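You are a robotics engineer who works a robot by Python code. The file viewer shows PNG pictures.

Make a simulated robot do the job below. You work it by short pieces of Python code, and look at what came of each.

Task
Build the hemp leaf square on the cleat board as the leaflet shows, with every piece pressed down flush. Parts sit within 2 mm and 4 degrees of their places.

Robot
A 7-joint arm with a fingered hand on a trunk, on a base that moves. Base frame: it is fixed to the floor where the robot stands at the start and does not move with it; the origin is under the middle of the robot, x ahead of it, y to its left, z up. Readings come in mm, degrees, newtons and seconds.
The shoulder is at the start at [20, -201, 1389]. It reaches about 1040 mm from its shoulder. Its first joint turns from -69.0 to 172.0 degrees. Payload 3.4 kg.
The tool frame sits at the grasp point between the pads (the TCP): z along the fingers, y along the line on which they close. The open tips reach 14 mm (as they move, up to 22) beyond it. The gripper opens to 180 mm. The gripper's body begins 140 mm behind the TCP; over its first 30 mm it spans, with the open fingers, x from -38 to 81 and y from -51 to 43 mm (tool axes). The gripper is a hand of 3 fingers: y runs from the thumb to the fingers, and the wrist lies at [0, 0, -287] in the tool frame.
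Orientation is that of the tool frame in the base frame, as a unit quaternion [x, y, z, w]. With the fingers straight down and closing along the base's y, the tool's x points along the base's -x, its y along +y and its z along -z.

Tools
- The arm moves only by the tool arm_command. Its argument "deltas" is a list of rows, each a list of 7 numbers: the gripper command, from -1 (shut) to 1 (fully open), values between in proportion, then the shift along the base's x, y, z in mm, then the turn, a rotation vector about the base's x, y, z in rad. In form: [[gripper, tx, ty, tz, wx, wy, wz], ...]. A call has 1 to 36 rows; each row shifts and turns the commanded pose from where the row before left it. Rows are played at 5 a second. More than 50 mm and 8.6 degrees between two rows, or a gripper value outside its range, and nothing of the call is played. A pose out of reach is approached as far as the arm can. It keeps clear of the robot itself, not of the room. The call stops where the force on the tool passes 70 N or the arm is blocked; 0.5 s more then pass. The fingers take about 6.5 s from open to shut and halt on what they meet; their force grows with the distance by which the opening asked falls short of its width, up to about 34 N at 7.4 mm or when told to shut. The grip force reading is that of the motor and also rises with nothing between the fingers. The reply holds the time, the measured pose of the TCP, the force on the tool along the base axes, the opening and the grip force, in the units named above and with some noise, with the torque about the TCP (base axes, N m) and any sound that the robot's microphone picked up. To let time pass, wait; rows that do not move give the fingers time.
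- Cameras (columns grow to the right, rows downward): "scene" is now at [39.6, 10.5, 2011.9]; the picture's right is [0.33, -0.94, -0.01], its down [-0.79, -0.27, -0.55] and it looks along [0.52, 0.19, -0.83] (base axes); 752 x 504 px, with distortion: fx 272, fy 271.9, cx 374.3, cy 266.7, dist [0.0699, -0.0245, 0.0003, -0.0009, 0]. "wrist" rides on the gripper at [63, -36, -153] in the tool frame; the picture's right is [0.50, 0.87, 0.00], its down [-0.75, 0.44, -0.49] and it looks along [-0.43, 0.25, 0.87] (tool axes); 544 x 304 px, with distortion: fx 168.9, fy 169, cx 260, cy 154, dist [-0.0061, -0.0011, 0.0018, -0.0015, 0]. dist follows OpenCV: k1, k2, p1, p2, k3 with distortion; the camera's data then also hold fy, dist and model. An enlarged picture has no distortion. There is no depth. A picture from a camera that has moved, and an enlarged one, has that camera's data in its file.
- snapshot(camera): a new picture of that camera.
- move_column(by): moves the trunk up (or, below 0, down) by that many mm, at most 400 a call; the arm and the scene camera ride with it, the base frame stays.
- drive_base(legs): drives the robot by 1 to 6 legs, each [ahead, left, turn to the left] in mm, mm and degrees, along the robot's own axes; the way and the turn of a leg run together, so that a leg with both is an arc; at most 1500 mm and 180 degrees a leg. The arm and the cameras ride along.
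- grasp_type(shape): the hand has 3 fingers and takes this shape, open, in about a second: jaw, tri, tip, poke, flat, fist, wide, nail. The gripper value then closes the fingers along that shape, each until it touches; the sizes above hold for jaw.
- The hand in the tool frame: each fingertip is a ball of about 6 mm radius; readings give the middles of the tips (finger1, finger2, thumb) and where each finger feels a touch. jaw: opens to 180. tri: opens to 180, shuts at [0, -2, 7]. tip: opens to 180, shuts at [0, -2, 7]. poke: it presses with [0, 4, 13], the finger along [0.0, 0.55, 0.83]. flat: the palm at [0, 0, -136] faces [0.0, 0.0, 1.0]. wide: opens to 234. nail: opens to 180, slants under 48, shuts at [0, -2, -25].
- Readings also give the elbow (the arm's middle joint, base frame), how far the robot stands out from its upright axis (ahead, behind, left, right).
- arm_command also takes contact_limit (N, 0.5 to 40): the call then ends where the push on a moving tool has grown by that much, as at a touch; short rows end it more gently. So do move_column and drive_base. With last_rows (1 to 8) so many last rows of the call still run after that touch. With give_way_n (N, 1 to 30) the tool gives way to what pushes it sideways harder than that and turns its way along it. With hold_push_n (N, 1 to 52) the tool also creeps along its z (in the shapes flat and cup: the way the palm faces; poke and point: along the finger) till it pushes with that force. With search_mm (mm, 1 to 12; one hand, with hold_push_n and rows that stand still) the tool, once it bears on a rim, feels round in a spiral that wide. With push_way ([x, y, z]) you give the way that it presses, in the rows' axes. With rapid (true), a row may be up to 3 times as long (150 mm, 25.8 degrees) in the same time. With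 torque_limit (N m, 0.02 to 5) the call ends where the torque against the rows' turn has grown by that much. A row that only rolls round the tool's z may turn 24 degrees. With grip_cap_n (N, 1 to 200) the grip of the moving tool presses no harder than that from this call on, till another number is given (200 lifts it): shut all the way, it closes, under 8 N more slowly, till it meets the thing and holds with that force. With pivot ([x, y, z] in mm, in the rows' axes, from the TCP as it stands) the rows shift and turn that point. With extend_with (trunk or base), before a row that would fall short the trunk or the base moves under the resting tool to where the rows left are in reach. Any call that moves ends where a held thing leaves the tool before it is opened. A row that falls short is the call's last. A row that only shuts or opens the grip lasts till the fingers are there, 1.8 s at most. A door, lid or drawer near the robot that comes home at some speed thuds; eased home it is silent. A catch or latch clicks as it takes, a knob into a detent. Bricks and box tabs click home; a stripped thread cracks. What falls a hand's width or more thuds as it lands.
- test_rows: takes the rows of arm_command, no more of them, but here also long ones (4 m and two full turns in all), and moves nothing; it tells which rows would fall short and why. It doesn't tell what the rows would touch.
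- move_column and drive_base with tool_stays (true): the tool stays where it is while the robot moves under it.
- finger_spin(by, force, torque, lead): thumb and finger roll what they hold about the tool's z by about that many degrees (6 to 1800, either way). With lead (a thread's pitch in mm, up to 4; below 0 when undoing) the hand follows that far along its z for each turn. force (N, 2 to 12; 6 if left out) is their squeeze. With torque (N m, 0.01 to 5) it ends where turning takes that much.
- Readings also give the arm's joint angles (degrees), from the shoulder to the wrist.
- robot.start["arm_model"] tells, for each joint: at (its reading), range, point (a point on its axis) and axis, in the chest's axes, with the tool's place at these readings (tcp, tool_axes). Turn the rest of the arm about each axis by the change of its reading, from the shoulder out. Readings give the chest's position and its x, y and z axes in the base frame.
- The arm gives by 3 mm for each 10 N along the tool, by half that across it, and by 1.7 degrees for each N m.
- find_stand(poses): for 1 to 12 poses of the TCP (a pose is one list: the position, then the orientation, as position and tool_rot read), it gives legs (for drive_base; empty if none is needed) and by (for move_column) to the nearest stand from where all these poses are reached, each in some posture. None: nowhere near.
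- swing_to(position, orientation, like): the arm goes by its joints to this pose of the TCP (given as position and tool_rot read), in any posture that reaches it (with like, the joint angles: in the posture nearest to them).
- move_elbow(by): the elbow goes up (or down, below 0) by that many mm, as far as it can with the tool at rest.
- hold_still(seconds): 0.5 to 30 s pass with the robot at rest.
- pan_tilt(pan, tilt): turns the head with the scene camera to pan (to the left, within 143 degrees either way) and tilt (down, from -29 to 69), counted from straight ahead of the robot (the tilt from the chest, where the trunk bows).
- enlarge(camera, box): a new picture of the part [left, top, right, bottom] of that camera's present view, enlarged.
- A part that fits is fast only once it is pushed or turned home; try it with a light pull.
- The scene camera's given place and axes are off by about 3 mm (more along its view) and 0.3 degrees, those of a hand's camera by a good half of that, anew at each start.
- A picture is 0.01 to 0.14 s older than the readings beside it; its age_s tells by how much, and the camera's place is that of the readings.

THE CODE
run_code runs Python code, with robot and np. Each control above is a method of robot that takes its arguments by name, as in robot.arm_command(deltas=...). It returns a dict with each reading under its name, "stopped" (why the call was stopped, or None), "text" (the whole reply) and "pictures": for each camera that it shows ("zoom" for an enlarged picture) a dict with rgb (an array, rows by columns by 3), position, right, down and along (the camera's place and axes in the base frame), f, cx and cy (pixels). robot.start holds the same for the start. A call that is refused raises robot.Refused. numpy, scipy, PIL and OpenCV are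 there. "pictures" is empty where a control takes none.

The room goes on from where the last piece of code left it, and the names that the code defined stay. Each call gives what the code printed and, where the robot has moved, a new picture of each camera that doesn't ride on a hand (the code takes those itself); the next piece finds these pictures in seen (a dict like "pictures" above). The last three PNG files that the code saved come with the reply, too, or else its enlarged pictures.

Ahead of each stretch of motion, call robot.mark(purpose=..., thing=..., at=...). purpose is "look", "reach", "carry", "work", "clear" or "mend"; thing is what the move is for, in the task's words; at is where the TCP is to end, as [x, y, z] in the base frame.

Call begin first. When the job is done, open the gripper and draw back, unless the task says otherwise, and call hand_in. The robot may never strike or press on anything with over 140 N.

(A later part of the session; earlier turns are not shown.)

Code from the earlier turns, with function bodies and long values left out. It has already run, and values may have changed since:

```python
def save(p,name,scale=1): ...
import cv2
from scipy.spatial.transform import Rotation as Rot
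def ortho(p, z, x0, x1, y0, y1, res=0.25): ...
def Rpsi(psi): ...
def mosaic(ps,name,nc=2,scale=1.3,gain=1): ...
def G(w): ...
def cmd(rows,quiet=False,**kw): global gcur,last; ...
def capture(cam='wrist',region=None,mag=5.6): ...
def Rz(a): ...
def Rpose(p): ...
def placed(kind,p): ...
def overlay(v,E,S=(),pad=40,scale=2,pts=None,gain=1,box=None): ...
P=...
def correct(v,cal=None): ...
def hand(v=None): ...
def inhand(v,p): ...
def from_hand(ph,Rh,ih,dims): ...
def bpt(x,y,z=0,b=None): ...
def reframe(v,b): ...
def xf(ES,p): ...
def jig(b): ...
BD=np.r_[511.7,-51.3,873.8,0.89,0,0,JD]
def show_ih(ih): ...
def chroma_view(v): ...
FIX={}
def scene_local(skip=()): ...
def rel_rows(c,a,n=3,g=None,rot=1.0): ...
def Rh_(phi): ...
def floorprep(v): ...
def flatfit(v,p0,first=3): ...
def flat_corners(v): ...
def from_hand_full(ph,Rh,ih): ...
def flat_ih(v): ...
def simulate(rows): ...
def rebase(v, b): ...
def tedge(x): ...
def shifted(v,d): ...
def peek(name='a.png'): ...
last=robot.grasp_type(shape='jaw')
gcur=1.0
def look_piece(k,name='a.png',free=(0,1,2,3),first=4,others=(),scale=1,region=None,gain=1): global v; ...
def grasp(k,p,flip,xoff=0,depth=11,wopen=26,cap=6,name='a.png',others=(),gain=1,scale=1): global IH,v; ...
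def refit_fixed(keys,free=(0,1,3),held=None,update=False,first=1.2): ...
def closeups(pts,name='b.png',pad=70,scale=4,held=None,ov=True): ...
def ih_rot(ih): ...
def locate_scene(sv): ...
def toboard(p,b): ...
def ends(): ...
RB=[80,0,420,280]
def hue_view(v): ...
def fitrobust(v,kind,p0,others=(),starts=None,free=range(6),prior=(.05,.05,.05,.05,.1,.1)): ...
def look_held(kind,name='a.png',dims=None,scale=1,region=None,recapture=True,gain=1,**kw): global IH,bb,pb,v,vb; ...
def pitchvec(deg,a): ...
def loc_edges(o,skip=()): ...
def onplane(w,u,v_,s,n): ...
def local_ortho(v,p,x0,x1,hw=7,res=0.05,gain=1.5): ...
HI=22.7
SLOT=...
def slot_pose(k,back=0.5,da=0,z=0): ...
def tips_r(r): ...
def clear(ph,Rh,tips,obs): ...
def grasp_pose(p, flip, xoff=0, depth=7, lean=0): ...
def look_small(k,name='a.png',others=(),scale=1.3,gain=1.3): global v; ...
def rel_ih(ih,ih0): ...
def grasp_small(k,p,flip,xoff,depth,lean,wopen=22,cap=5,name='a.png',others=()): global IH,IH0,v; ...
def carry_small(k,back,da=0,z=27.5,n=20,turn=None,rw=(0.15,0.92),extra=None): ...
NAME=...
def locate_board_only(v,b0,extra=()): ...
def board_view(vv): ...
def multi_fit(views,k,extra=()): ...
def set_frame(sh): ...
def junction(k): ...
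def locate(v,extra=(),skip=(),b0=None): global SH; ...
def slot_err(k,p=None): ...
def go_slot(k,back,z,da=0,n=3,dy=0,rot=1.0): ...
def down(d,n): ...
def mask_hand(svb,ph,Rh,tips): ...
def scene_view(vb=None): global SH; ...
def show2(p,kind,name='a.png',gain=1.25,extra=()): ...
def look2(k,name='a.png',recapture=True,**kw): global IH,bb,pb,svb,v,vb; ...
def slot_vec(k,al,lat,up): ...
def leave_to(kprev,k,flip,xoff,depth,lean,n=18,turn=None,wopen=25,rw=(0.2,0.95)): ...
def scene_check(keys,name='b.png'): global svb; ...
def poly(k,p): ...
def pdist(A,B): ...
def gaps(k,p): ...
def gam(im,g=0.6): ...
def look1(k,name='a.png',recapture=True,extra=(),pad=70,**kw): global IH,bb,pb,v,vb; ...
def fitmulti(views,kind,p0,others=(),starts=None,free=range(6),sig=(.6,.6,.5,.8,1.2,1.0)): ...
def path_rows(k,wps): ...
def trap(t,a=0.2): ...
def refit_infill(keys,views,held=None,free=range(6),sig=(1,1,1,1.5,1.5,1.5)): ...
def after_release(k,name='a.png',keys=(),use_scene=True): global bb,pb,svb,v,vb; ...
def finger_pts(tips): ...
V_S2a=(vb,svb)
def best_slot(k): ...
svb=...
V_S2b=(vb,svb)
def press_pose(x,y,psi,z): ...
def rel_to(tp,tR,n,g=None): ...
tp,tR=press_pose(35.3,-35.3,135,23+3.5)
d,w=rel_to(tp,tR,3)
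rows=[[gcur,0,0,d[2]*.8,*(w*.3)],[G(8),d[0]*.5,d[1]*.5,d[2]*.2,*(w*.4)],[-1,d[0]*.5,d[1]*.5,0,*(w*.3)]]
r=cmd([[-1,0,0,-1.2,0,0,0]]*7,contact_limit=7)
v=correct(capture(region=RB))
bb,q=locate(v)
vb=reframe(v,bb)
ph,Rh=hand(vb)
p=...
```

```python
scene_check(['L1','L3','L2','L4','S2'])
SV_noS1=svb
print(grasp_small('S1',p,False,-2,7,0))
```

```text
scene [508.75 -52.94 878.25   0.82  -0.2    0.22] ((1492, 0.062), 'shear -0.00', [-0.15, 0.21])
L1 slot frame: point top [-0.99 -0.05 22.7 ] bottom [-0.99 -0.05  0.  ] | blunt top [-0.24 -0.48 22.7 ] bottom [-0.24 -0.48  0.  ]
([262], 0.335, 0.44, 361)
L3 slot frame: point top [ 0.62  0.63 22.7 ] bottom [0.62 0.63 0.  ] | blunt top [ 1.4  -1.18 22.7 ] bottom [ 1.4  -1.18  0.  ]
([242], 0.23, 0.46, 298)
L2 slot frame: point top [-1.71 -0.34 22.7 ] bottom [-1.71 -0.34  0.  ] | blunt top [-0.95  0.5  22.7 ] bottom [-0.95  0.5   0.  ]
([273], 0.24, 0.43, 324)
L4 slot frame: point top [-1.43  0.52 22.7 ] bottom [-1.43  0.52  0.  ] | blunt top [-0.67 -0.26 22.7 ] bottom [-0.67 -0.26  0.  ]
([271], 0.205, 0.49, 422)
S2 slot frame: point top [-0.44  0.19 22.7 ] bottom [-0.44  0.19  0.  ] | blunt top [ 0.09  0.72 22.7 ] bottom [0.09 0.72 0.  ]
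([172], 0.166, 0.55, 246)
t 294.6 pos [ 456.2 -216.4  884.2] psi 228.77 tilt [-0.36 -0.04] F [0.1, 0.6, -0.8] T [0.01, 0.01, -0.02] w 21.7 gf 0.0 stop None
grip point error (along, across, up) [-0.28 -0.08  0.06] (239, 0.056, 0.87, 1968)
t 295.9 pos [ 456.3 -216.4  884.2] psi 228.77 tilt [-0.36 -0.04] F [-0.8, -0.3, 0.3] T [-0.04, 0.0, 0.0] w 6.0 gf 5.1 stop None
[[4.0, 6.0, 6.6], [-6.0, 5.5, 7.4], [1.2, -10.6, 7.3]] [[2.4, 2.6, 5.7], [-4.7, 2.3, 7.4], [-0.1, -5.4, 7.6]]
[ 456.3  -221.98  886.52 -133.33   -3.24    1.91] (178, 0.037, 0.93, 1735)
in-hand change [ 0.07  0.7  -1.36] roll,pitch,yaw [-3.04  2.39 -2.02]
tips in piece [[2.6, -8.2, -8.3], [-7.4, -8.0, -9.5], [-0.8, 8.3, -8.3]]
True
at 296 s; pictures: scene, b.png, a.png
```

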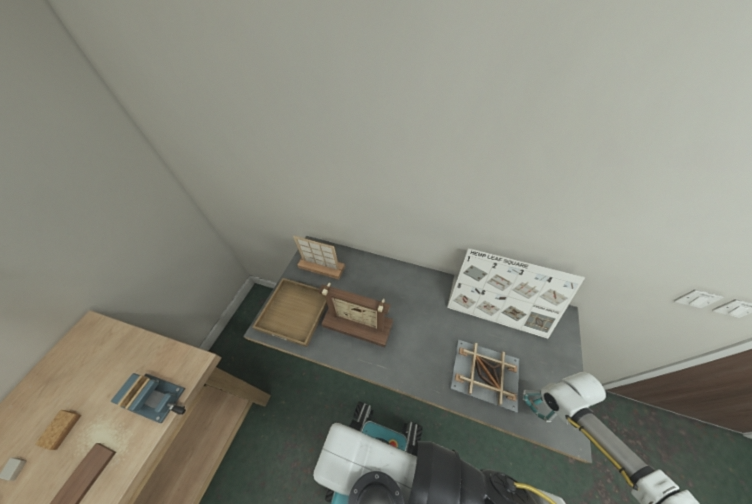

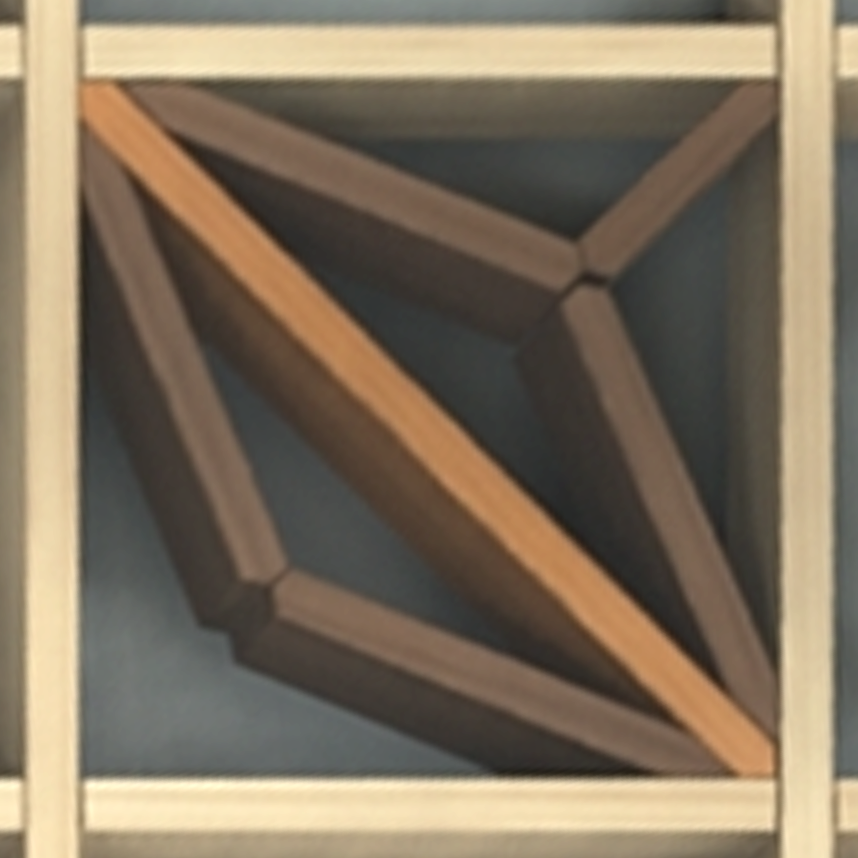

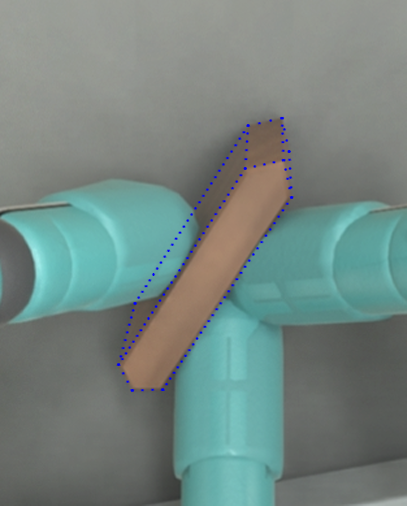

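```python
SD=np.array([38.6,7.07,22.95,3.54,2.37,2.37])
P['S1'][6:]=SD; P['S2'][6:]=SD; FIX['S2']=slot_pose('S2',0.1)
p1,q=fitrobust(v,'S',from_hand(*hand(v),IH0,SD)); print(p1[:6],q); IH=inhand(v,p1); rel_ih(IH,IH0)
print(carry_small('S1',0.0,0,z=28))
look2('S1')
V_S1a=(vb,svb)
for k in ('L2','L4'):
    p0=FIX[k].copy(); p0[2]=HI; p0[4:6]=0
    pp,q=fitmulti([vb],'L',p0,others=scene_local(skip=(k,))[1]+placed('S',pb)[1],free=(0,1,3),sig=(1,1,1,1.5,1.5,1.5),starts=[(0,0,0,0),(1,0,0,0),(-1,0,0,0),(0,.7,0,0),(0,-.7,0,0)]); FIX[k]=pp; slot_err(k,pp); print(q)
look1('S1',name='b.png',recapture=False,extra=['L2','L4'])
```

```text
[ 456.47 -221.32  884.98 -133.33   -3.24    1.92] (177, 0.039, 0.93, 1732)
in-hand change [-0.55  1.01  0.18] roll,pitch,yaw [-3.04  2.41 -2.02]
22 every row is in reach
t 300.7 pos [477.9 -14.  922.7] psi 138.20 tilt [-3.9 -0.6] F [0.1, 0.3, -0.7] T [0.0, 0.05, 0.02] w 4.6 gf 5.2 stop None
[41.7, 63.7, -66.5, 130.1, 64.3, -89.4, 14.5] [[4.5, 4.7, 7.9], [-5.9, 5.1, 6.5], [0.5, -11.4, 8.2]] [[3.9, 0.6, 7.0], [-5.4, 1.4, 6.7], [0.5, -6.7, 7.5]]
True
board [510.78 -51.41 874.25   0.85  -0.05  -0.06] ((1107, 0.029), 'shear -0.04', [-0.41, 0.44])
scene [508.88 -53.06 877.98   0.81  -0.22   0.13] ((921, 0.047), 'shear 0.11', [-0.22, 0.13])
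piece [-35.21  35.59  50.19 136.3   -0.41  -1.73] ([166, 124], 0.156, 0.59, 992)
in-hand change [ 0.03 -1.12  0.18] roll,pitch,yaw [-0.5  -1.6   1.07]
S1 slot frame: point top [-0.28  0.19 50.77] bottom [ 0.41  0.04 27.83] | blunt top [-0.11 -0.7  49.6 ] bottom [ 0.58 -0.85 26.66]
L2 slot frame: point top [-1.68 -0.07 22.7 ] bottom [-1.68 -0.07  0.  ] | blunt top [-0.94 -0.21 22.7 ] bottom [-0.94 -0.21  0.  ]
([20], 0.028, 0.85, 117)
L4 slot frame: point top [-0.73  0.34 22.7 ] bottom [-0.73  0.34  0.  ] | blunt top [ 0.01  0.25 22.7 ] bottom [0.01 0.25 0.  ]
([113], 0.063, 0.91, 993)
piece [-35.12  35.55  50.03 136.32  -0.46  -1.94] ([164], 0.091, 0.79, 1036)
in-hand change [-0.1   0.04  0.15] roll,pitch,yaw [-0.04 -0.21  0.01]
S1 slot frame: point top [-0.38  0.16 50.68] bottom [ 0.4  -0.   27.74] | blunt top [-0.2  -0.74 49.37] bottom [ 0.58 -0.91 26.44]
gaps at rim {'A1': -0.28, 'B2': -0.39, 'L4': -0.16, 'L2': -0.01}
at 301 s; pictures: scene, a.png, b.png
```

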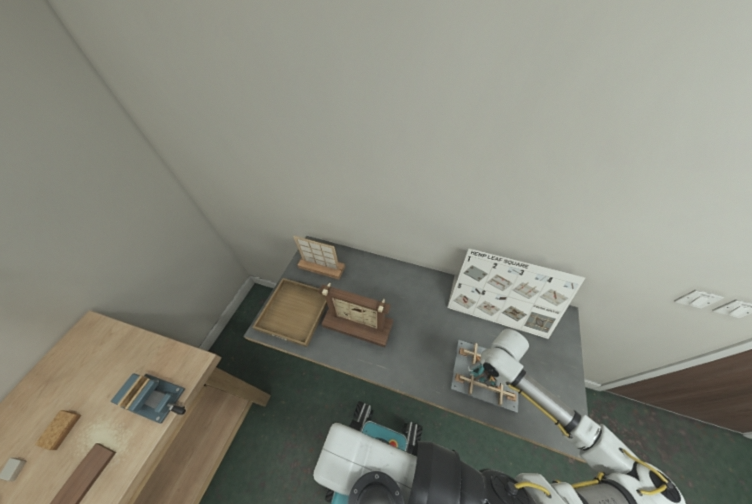

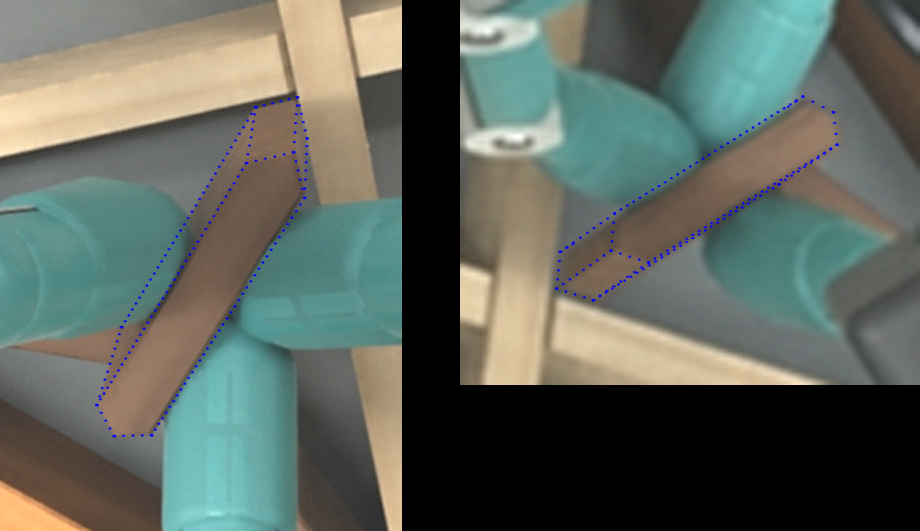

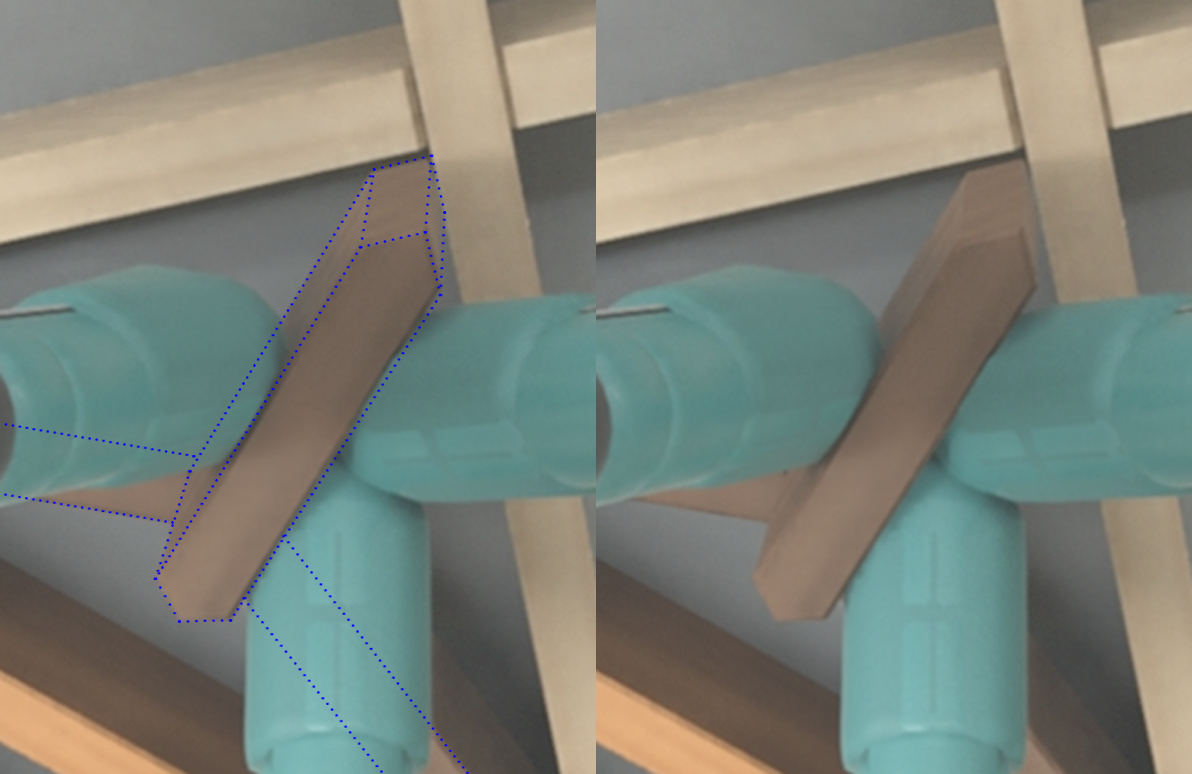

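```python
for dims in ([38.2,7,22.7,3.5,2.34,2.34],[38.4,7.03,22.8,3.52,2.35,2.35],SD):
    p0=pb.copy(); p0[6:]=dims
    for it in range(3):
        p0,q=fitmulti([vb],'S',p0,others=scene_local()[1],sig=(3,3,3,4,4,4))
    slot_err('S1',p0); print('wrist',p0[:6],q)
    p1=p0.copy()
    for it in range(2):
        p1,q=fitmulti([vb,svb],'S',p1,others=scene_local()[1],sig=(3,3,3,4,4,4))
    slot_err('S1',p1); print('both',p1[:6],q)
    if dims[0]==38.2: pk=p0.copy()
E,S=placed('S',pk); S=S+scene_local()[1]
w=dict(vb); w['rgb']=gam(vb['rgb'],0.75)
mosaic([overlay(w,E,S,scale=2.6,box=E.reshape(-1,3),pad=30),overlay(svb,E,S,scale=9,box=E.reshape(-1,3),pad=10,gain=1.4)],'a.png',2,1)
```

```text
S1 slot frame: point top [-0.11  0.38 52.12] bottom [ 0.7   0.2  29.44] | blunt top [ 0.47 -0.53 50.76] bottom [ 1.28 -0.7  28.07]
wrist [-35.6   35.73  51.44 136.33  -0.5   -2.05] ([164], 0.087, 0.79, 1051)
S1 slot frame: point top [ 0.48  0.59 51.58] bottom [ 0.21  0.42 28.88] | blunt top [ 1.03 -0.43 52.04] bottom [ 0.77 -0.6  29.34]
both [-36.12  36.03  51.81 136.52  -0.42   0.69] ([166, 120], 0.132, 0.67, 1234)
S1 slot frame: point top [-0.27  0.27 51.34] bottom [ 0.54  0.09 28.56] | blunt top [ 0.1  -0.64 49.98] bottom [ 0.92 -0.81 27.2 ]
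wrist [-35.33  35.62  50.66 136.32  -0.48  -2.03] ([164], 0.086, 0.79, 1055)
S1 slot frame: point top [ 0.33  0.5  50.89] bottom [ 0.08  0.32 28.09] | blunt top [ 0.68 -0.54 51.3 ] bottom [ 0.44 -0.72 28.5 ]
both [-35.87  35.92  51.09 136.54  -0.44   0.62] ([166, 123], 0.138, 0.67, 1219)
S1 slot frame: point top [-0.45  0.15 50.54] bottom [ 0.36 -0.02 27.6 ] | blunt top [-0.28 -0.76 49.17] bottom [ 0.54 -0.94 26.23]
wrist [-35.05  35.51  49.85 136.33  -0.48  -2.03] ([164], 0.087, 0.78, 1049)
S1 slot frame: point top [ 0.2   0.42 50.15] bottom [-0.09  0.21 27.2 ] | blunt top [ 0.36 -0.64 50.64] bottom [ 0.07 -0.85 27.7 ]
both [-35.65  35.83  50.39 136.57  -0.51   0.74] ([166, 124], 0.14, 0.69, 1224)
at 301 s; pictures: a.png
```

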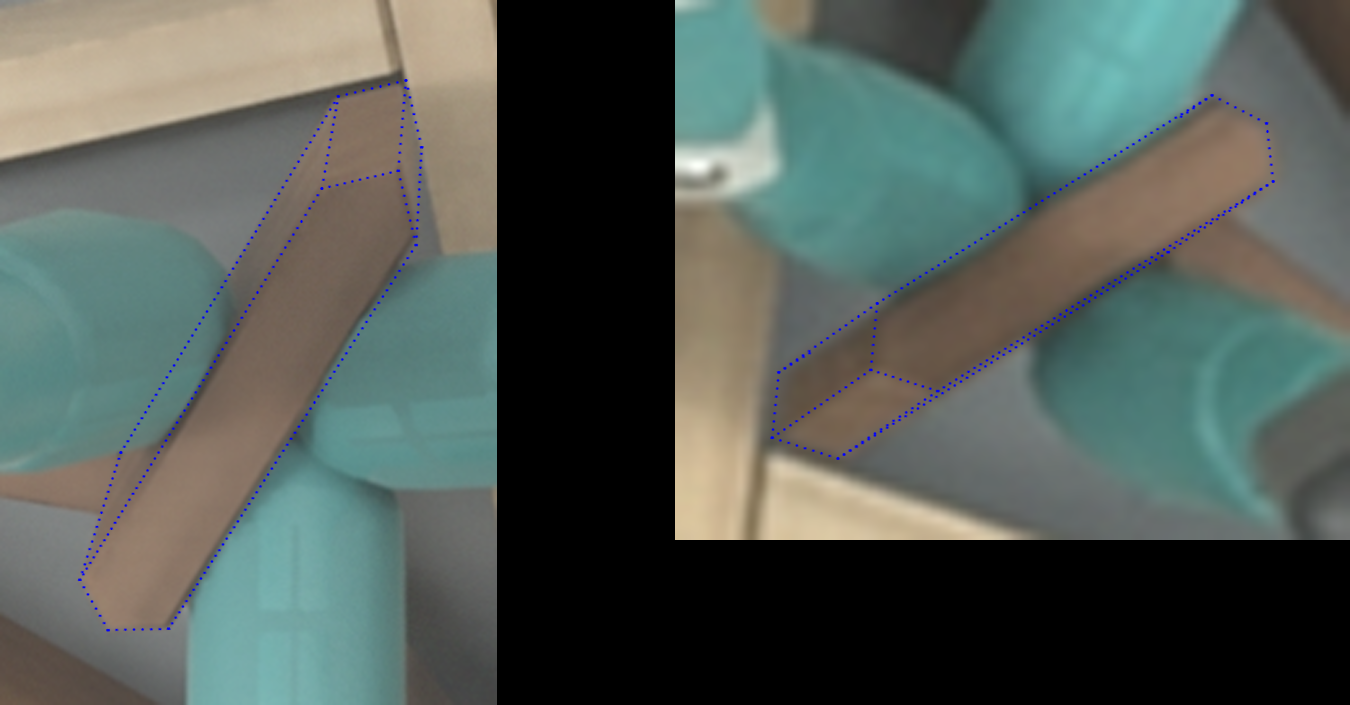

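```python
pb=np.r_[-35.38,35.68,50.2,136.45,-0.5,-0.3,SD]; IH=inhand(vb,pb); slot_err('S1')
def key_pose(k,al,lat,z,da,pitch):
    c,a=SLOT[k]; B=np.r_[junction(k),0]+Rz(a)@[al,lat,z]
    p=np.r_[0,0,0,a+da,0,pitch,SD]; p[:3]=B-Rpose(p)@[-SD[0]/2,0,-SD[2]]; return p
def hand_of(p):
    R=Rpose(p)@IH[1].T; return p[:3]-R@IH[0],R
def key_rows(k,wps):
    ph,Rh=hand(vb); Rb=Rz(BD[3]); rows=[]
    for *a,n in wps:
        p=key_pose(k,*a); slot_err(k,p); tp,tR=hand_of(p)
        d=Rb@(tp-ph); w=Rb@Rot.from_matrix(tR@Rh.T).as_rotvec(); print('  shift',d,'turn',np.degrees(w),'clear',clear(tp,tR,last['fingertips'],list(FIX.values())))
        rows+=[[gcur,*(d/n),*(w/n)]]*n; ph,Rh=tp,tR
    return rows
print(hand_of(pb)[0],hand(vb)[0])
rows=key_rows('S1',[(1.5,-0.4,24.0,0.6,-5.5,3),(1.4,-0.4,21.0,0.6,-5.5,2)])
r=cmd(rows,contact_limit=2)
v=correct(capture(region=RB)); bb,q=locate(v,placed('S',from_hand(*hand(v),IH,SD))[1]); print('board',bb,q); vb=reframe(v,bb)
pb=from_hand(*hand(vb),IH,SD); slot_err('S1')
def show_key(name='a.png',extra=('L2','L4')):
    global svb
    svb=scene_view(vb)
    E,S=placed('S',pb); S=S+scene_local()[1]; box=E.reshape(-1,3)
    for j in extra: E=np.concatenate([E,placed(j[0],FIX[j])[0][:6]])
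    w=dict(vb); w['rgb']=gam(vb['rgb'],0.75)
    mosaic([overlay(w,E,S,scale=2.4,box=box,pad=55),overlay(svb,E[:0],S,scale=8,box=box,pad=14,gain=1.4)],name,2,1)
show_key()
```

```text
S1 slot frame: point top [-0.09  0.3  50.3 ] bottom [ 0.04  0.1  27.35] | blunt top [ 0.07 -0.69 50.1 ] bottom [ 0.19 -0.89 27.15]
[-31.71  37.16  50.28] [-31.71  37.16  50.28]
S1 slot frame: point top [-1.02 -0.02 50.54] bottom [ 1.18  0.   27.7 ] | blunt top [-0.7  -0.42 46.84] bottom [ 1.5 -0.4 24. ]
  shift [ 0.65 -0.63 -1.69] turn [ 3.19  4.14 -0.84] clear [12.  12.6 13.2]
S1 slot frame: point top [-1.12 -0.02 47.54] bottom [ 1.08  0.   24.7 ] | blunt top [-0.8  -0.42 43.84] bottom [ 1.4 -0.4 21. ]
  shift [ 0.07 -0.07 -3.  ] turn [0. 0. 0.] clear [ 9.   9.8 10.2]
t 302.1 pos [478.5 -15.  920.1] psi 137.33 tilt [-7.98  2.49] F [-0.1, 0.6, -0.6] T [-0.03, -0.02, -0.02] w 4.6 gf 4.5 stop None
board [511.66 -51.44 873.81   0.91  -0.04  -0.07] ((971, 0.033), 'shear -0.04', [-0.38, 0.39])
S1 slot frame: point top [-0.66  0.7  48.16] bottom [ 1.52  0.82 25.31] | blunt top [-0.34  0.23 44.5 ] bottom [ 1.84  0.35 21.65]
scene [508.84 -53.04 878.12   0.82  -0.18   0.16] ((1013, 0.052), 'shear 0.10', [-0.19, 0.13])
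at 302 s; pictures: scene, a.png
```

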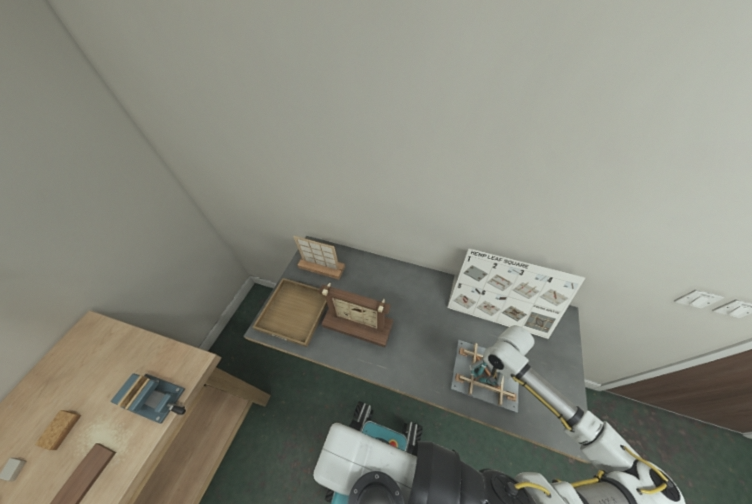

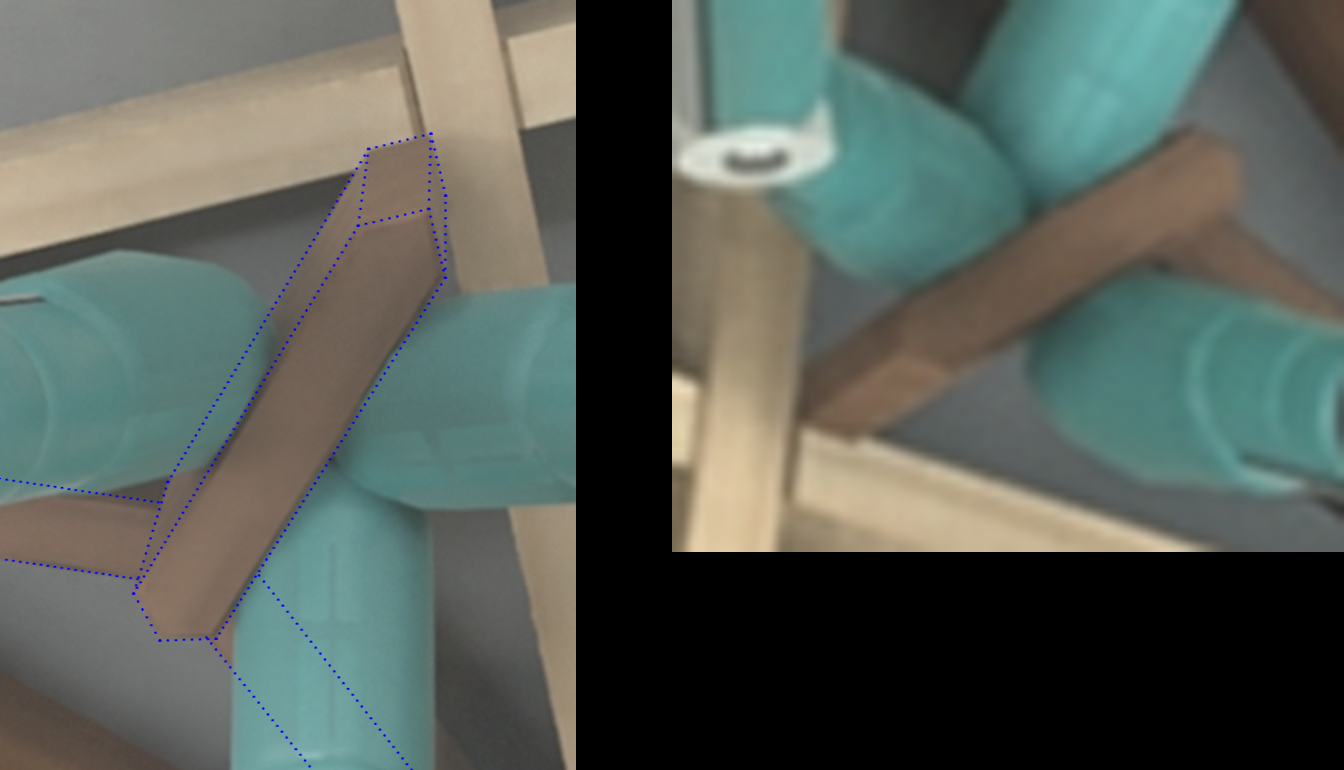

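```python
def key_look():
    global v,vb,pb,bb
    v=correct(capture(region=RB)); bb,q=locate(v,placed('S',from_hand(*hand(v),IH,SD))[1]); print('board',bb,q); vb=reframe(v,bb)
    pb=from_hand(*hand(vb),IH,SD); slot_err('S1'); show_key()
rows=key_rows('S1',[(1.3,-0.25,20.6,0.5,-5.5,1),(0.0,-0.3,20.5,0.5,-5.2,2)])
r=cmd(rows,contact_limit=2.5)
key_look()
```

```text
S1 slot frame: point top [-1.22  0.07 47.14] bottom [ 0.98  0.09 24.3 ] | blunt top [-0.9  -0.27 43.44] bottom [ 1.3  -0.25 20.6 ]
  shift [ 0.81  0.   -1.02] turn [ 0.19 -0.11 -0.23] clear [8.6 9.4 9.8]
S1 slot frame: point top [-2.39  0.02 46.85] bottom [-0.31  0.04 24.  ] | blunt top [-2.08 -0.32 43.36] bottom [ 0.  -0.3 20.5]
  shift [ 0.87 -0.78 -0.18] turn [-0.21 -0.22 -0.  ] clear [8.4 8.8 9.8]
t 303.0 pos [480.  -14.2 919.2] psi 136.85 tilt [-7.57  2.61] F [0.2, -0.2, -0.1] T [0.01, 0.0, 0.02] w 4.6 gf 4.8 stop None
board [510.62 -51.5  875.14   0.74  -0.01  -0.03] ((985, 0.033), 'shear -0.04', [-0.39, 0.4])
S1 slot frame: point top [-1.88 -0.26 46.57] bottom [ 0.23 -0.32 23.72] | blunt top [-1.57 -0.48 43.02] bottom [ 0.54 -0.54 20.16]
scene [508.84 -53.05 878.07   0.82  -0.2    0.15] ((1016, 0.05), 'shear 0.10', [-0.2, 0.13])
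at 303 s; pictures: scene, a.png
```

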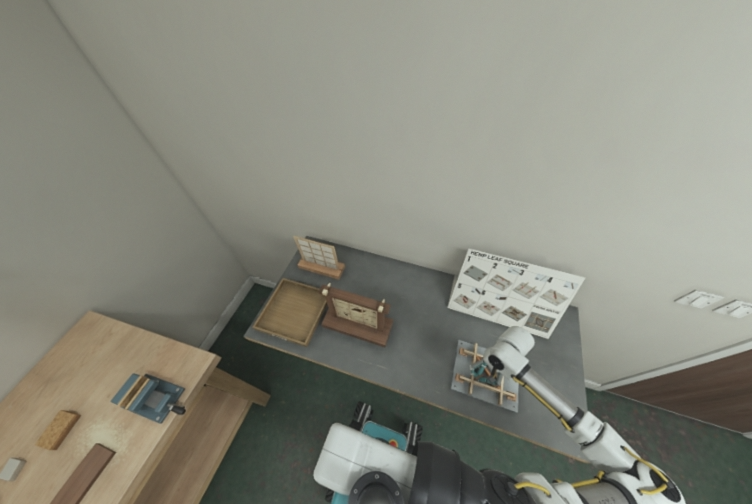

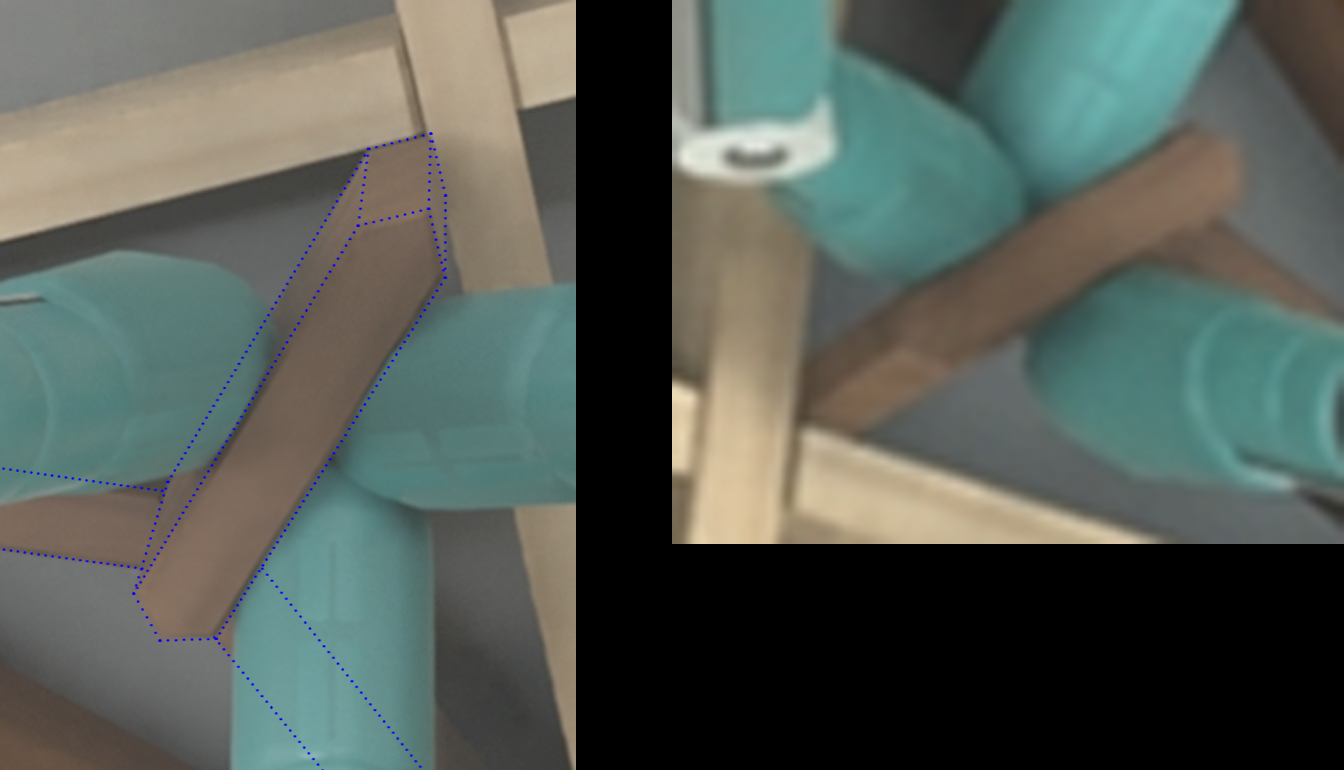

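```python
rows=key_rows('S1',[(-0.1,-0.25,20.2,0.4,-5.0,1),(-0.15,-0.25,19.8,0.4,-0.5,4),(-0.1,-0.25,17.0,0.4,0,2)])
r=cmd(rows,contact_limit=2.5)
key_look()
```

```text
S1 slot frame: point top [-2.39  0.   46.43] bottom [-0.39  0.02 23.56] | blunt top [-2.1  -0.26 43.06] bottom [-0.1  -0.25 20.2 ]
  shift [ 0.21 -0.53 -0.05] turn [-0.32 -0.08  0.1 ] clear [8.  8.5 9.4]
S1 slot frame: point top [-0.5   0.02 43.09] bottom [-0.3   0.02 20.14] | blunt top [-0.35 -0.25 42.75] bottom [-0.15 -0.25 19.8 ]
  shift [-1.32  1.26 -1.7 ] turn [-3.11 -3.25  0.  ] clear [5.7 8.1 7.2]
S1 slot frame: point top [-0.25  0.02 39.95] bottom [-0.25  0.02 17.  ] | blunt top [-0.1  -0.25 39.95] bottom [-0.1  -0.25 17.  ]
  shift [-0.18  0.17 -2.95] turn [-0.35 -0.36  0.  ] clear [2.6 5.8 4.4]
t 305.0 pos [479.9 -13.9 912.9] psi 137.23 tilt [-3.94 -1.29] F [-0.7, -0.3, -0.4] T [-0.02, 0.05, 0.0] w 4.6 gf 4.8 stop None
board [511.39 -51.96 874.21   0.88  -0.03  -0.1 ] ((1090, 0.032), 'shear -0.01', [-0.4, 0.47])
S1 slot frame: point top [-0.61  0.1  39.77] bottom [-0.68  0.1  16.82] | blunt top [-0.48 -0.3  39.88] bottom [-0.55 -0.3  16.93]
scene [508.92 -53.04 878.05   0.81  -0.23   0.14] ((913, 0.054), 'shear 0.13', [-0.2, 0.14])
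at 305 s; pictures: scene, a.png
```

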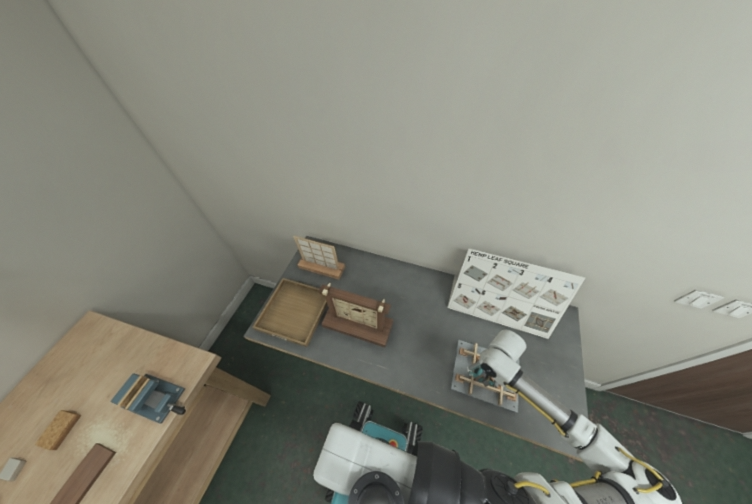

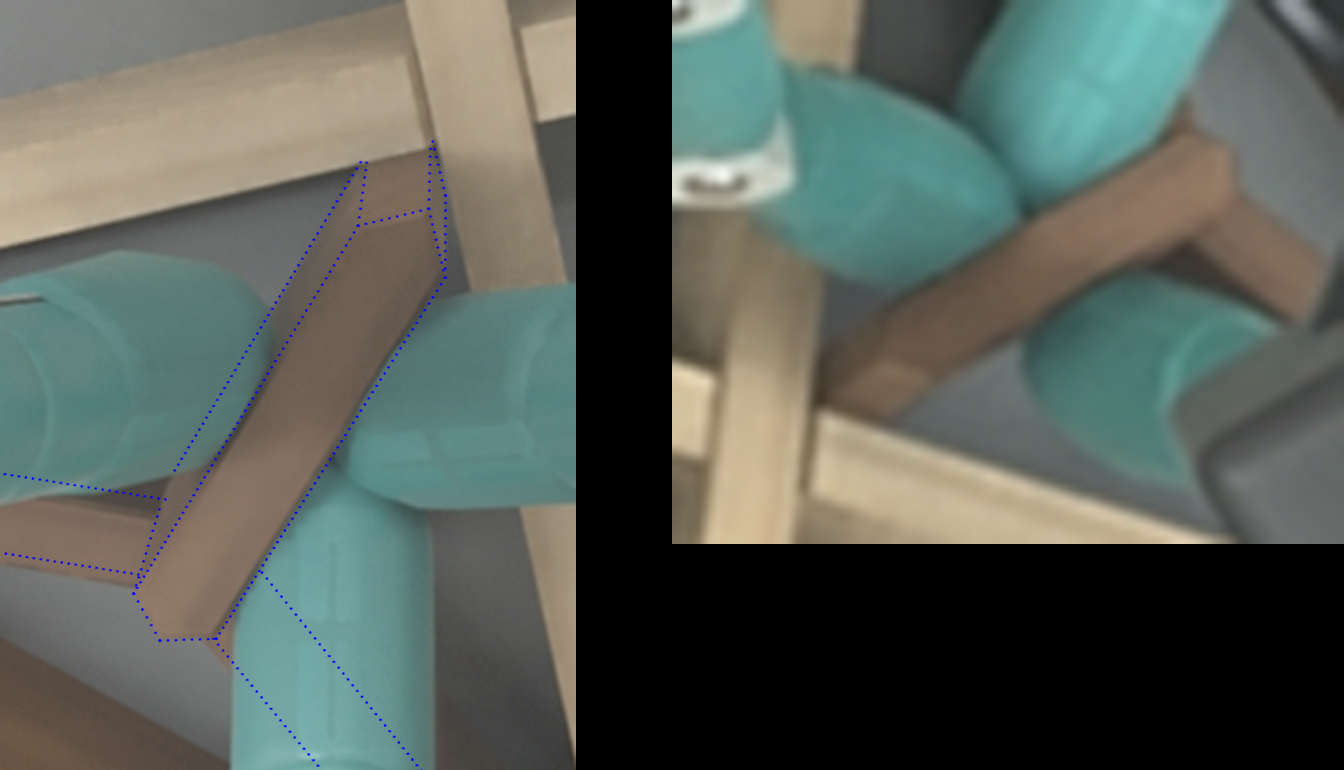

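```python
for z in (16,15,14):
    tp,tR=hand_of(key_pose('S1',-0.2,-0.3,z,0.5,0)); print(z,clear(tp,tR,tips_r(13),list(FIX.values())))
rows=key_rows('S1',[(-0.2,-0.3,15.5,0.5,0.1,2)])
r=cmd(rows,contact_limit=2.5)
if not r['stopped']:
    r=cmd([[G(14),0,0,0,0,0,0]]); print(r['fingertips'],r.get('touch'),r.get('sound'))
    v=correct(capture(region=RB)); bb,q=locate(v); print('board',bb,q); vb=reframe(v,bb)
    pb=slot_pose('S1',0.1); show_key()
```

```text
16 [2.7 2.3 4.4]
15 [1.7 1.3 3.5]
14 [0.7 0.3 2.5]
S1 slot frame: point top [-0.29  0.04 38.38] bottom [-0.33  0.04 15.43] | blunt top [-0.16 -0.3  38.45] bottom [-0.2 -0.3 15.5]
  shift [-0.21  0.24 -1.41] turn [ 0.05  0.04 -0.09] clear [1.1 4.7 3. ]
t 306.0 pos [478.3 -13.1 912.2] psi 137.23 tilt [-3.94 -1.29] F [1.0, -0.7, -0.9] T [0.0, -0.01, -0.03] w 4.6 gf 5.4 stop None
t 307.3 pos [478.2 -13.1 912.2] psi 137.23 tilt [-3.94 -1.29] F [0.4, -1.1, 0.4] T [-0.01, -0.03, 0.0] w 14.0 gf 0.0 stop None
[[11.4, 7.1, 7.2], [-11.1, 7.3, 6.4], [0.0, -13.4, 7.6]] None None
board [511.3  -51.96 874.21   0.91   0.    -0.1 ] ((1066, 0.032), 'shear -0.01', [-0.37, 0.46])
scene [508.86 -53.03 878.1    0.81  -0.22   0.15] ((911, 0.056), 'shear 0.13', [-0.19, 0.14])
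at 307 s; pictures: scene, a.png
```

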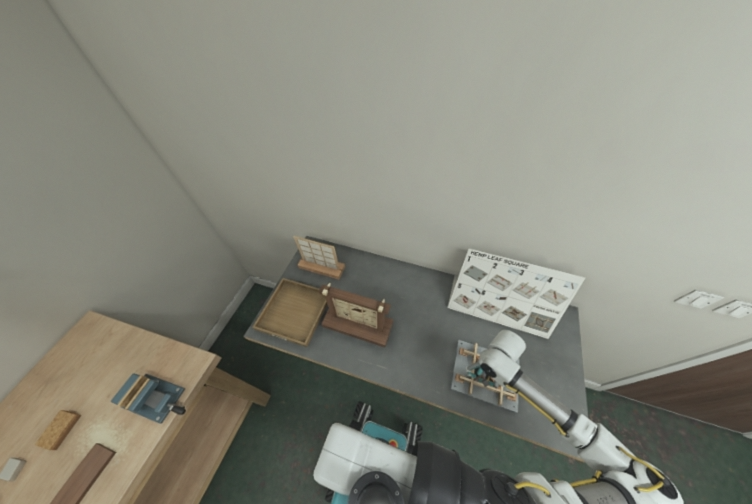

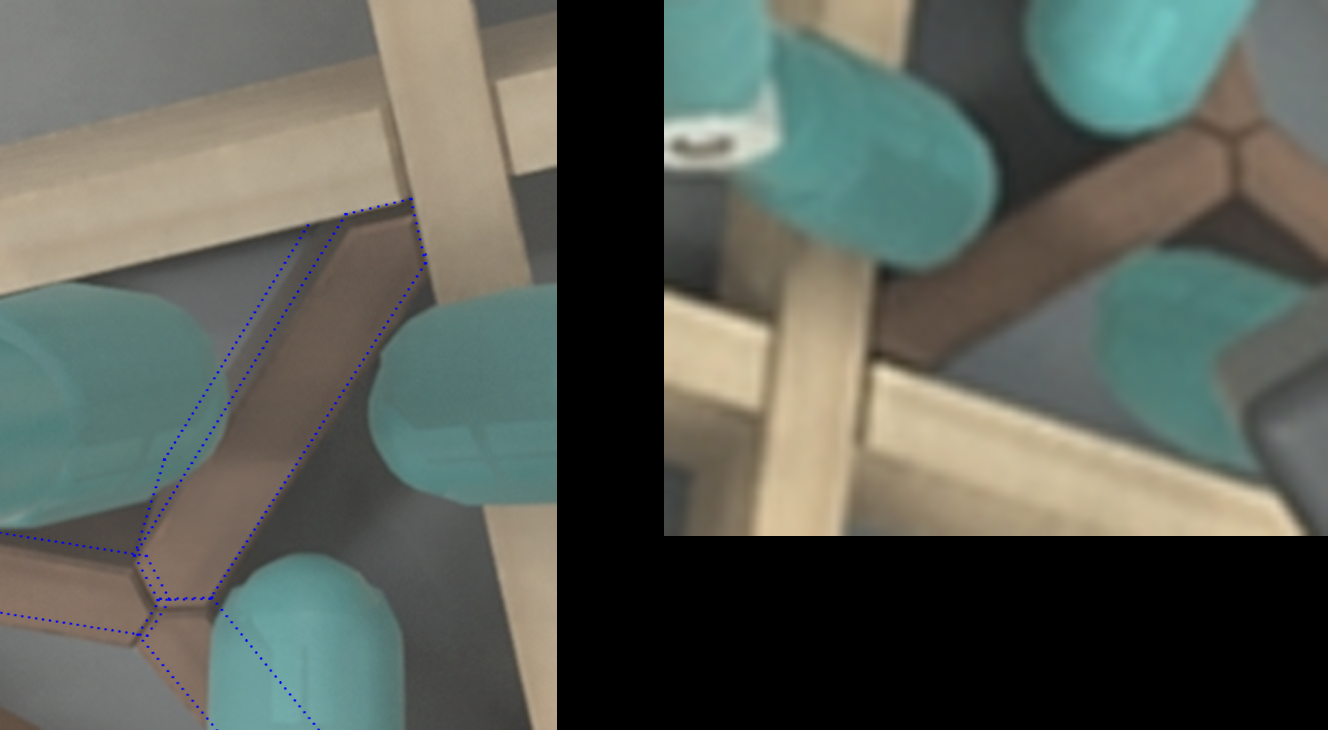

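```python
V_S1b=(vb,svb)
FIX['S1']=slot_pose('S1',0.6)
tp,tR=press_pose(-35.3,35.0,135,23+3.5)
d,w=rel_to(tp,tR,3)
robot.mark(purpose='work',thing=NAME['S1'],at=[float(x) for x in bpt(*(tp-[0,0,4]))])
rows=[[gcur,0,0,d[2]*.8,*(w*.3)],[G(8),d[0]*.5,d[1]*.5,d[2]*.2,*(w*.4)],[-1,d[0]*.5,d[1]*.5,0,*(w*.3)]]
r=cmd(rows); print(r['fingertips'],r.get('touch'))
r=cmd([[-1,0,0,-1.2,0,0,0]]*8,contact_limit=7); print(r.get('sound'))
v=correct(capture(region=RB)); bb,q=locate(v); print('board',bb,q); vb=reframe(v,bb); print(hand(vb))
ph,Rh=hand(vb); print('tips',(ph+np.array(r['fingertips'])@Rh.T).round(1))
V_S1c=vb
closeups([[-22,22,23],[-46,46,23]],'b.png',pad=70,scale=4,ov=False)
```

```text
shift [-2.82 -0.85  1.03] turn [ 1.16 -4.02 -1.35]
t 308.5 pos [474.8 -15.3 913.1] psi 135.84 tilt [0.04 0.11] F [-0.1, -0.9, 0.7] T [-0.03, 0.0, 0.01] w 0.0 gf 3.3 stop None
[[5.3, 2.9, 8.1], [-5.2, 3.0, 7.8], [-0.2, -6.6, 8.5]] None
t 310.5 pos [476.9 -15.8 909.8] psi 135.84 tilt [0. 0.] F [0.7, 0.2, 1.8] T [0.01, 0.0, -0.02] w 0.0 gf 3.3 stop stopped in row 7: the force on the tool changed by as much as was asked; the commanded pose now lies on the row's line, as far along as the tool got
None
board [510.85 -50.84 873.29   0.82   0.03  -0.09] ((1089, 0.038), 'shear 0.00', [-0.41, 0.46])
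(array([-33.2 ,  35.75,  36.81]), array([[-0.71,  0.71, -0.  ],
       [ 0.71,  0.71,  0.  ],
       [ 0.  , -0.  , -1.  ]]))
tips [[-35.2  41.4  29.8]
 [-28.1  34.9  28.8]
 [-37.   31.7  30.2]]
at 310 s; pictures: scene, b.png
```

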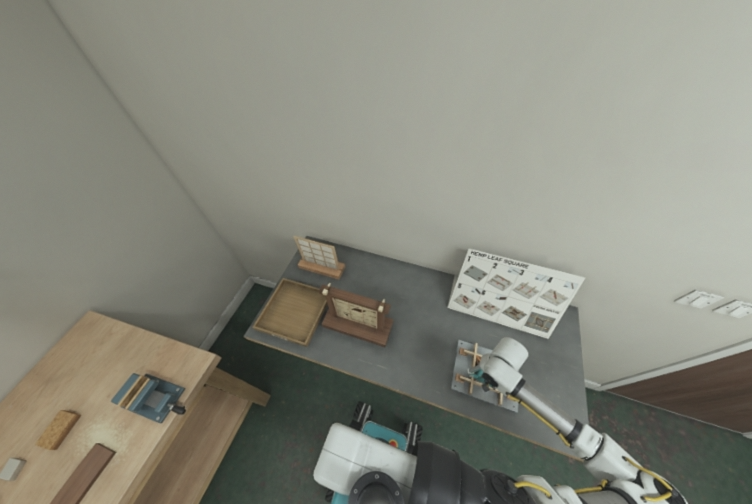

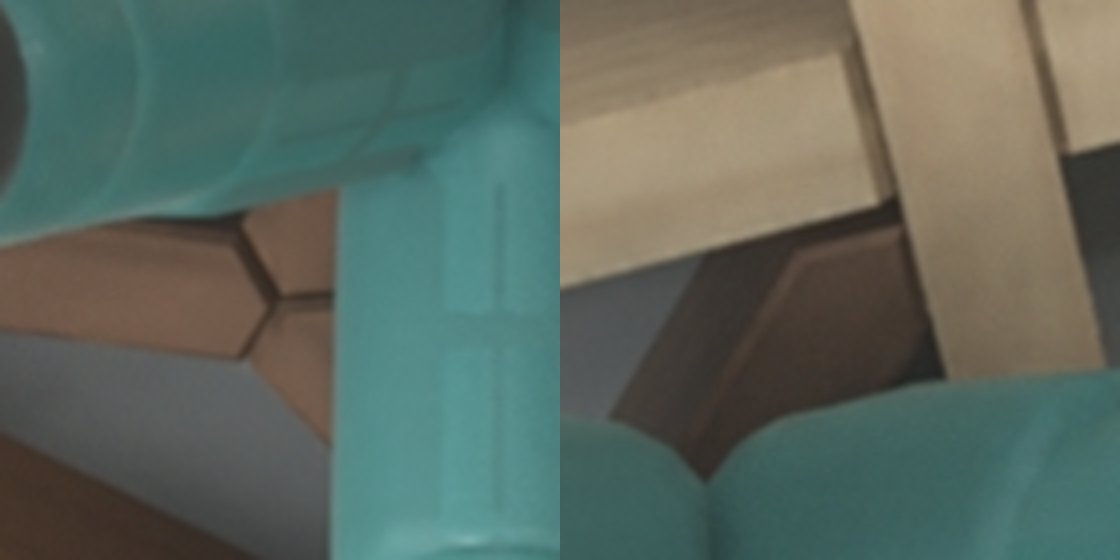

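```python
ims=[gam(ortho(x,23.1,-62,62,-62,62,0.17),0.75) for x in (V_S2b[0],V_S1b[0])]
mosaic(ims,'a.png',2,1)
g=[cv2.cvtColor(i,cv2.COLOR_RGB2GRAY) for i in ims]
save({'rgb':cv2.resize(np.dstack([g[0],g[1],g[1]]),None,fx=1.5,fy=1.5)},'b.png')
print(V_S2b[0]['position'],V_S1b[0]['position'])
for k in ('A1','A2','B1','B2','D','L1','L3'):
    try: multi_fit([V_S2a[0],V_S2b[0],V_S1a[0],V_S1b[0],V_S1c],k)
    except Exception as e: print(k,e)
```

```text
[-24.08  -7.45 189.05] [-87.76  59.27 192.35]
A1 [-52.72  -0.09  23.11  90.     0.    -0.08] (1501, 0.029) ends [[-52.72, 52.63, 23.18], [-52.72, -52.81, 23.04]]
A2 [52.78 -0.05 23.   90.04  0.   -0.06] (1458, 0.014) ends [[52.74, 52.67, 23.05], [52.81, -52.77, 22.95]]
B1 [ -0.01 -52.82  23.04   0.03   0.    -0.05] (1615, 0.024) ends [[52.71, -52.79, 23.08], [-52.73, -52.84, 23.0]]
B2 [-0.47 52.91 22.9   0.02  0.   -0.21] (1543, 0.025) ends [[52.25, 52.93, 23.09], [-53.19, 52.89, 22.7]]
D [-0.17  0.4  22.86 44.96  0.   -0.22] (1055, 0.034) ends [[48.87, 49.37, 23.13], [-49.2, -48.57, 22.6]]
L1 [35.31 11.25 22.65 67.7   0.   -0.28] (467, 0.048) ends [[48.75, 44.0, 22.82], [21.88, -21.5, 22.47]]
L3 [-12.3  -35.14  22.57 203.56   0.    -0.2 ] (601, 0.042) ends [[-44.75, -49.29, 22.7], [20.15, -20.99, 22.45]]
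at 310 s; pictures: a.png, b.png
```

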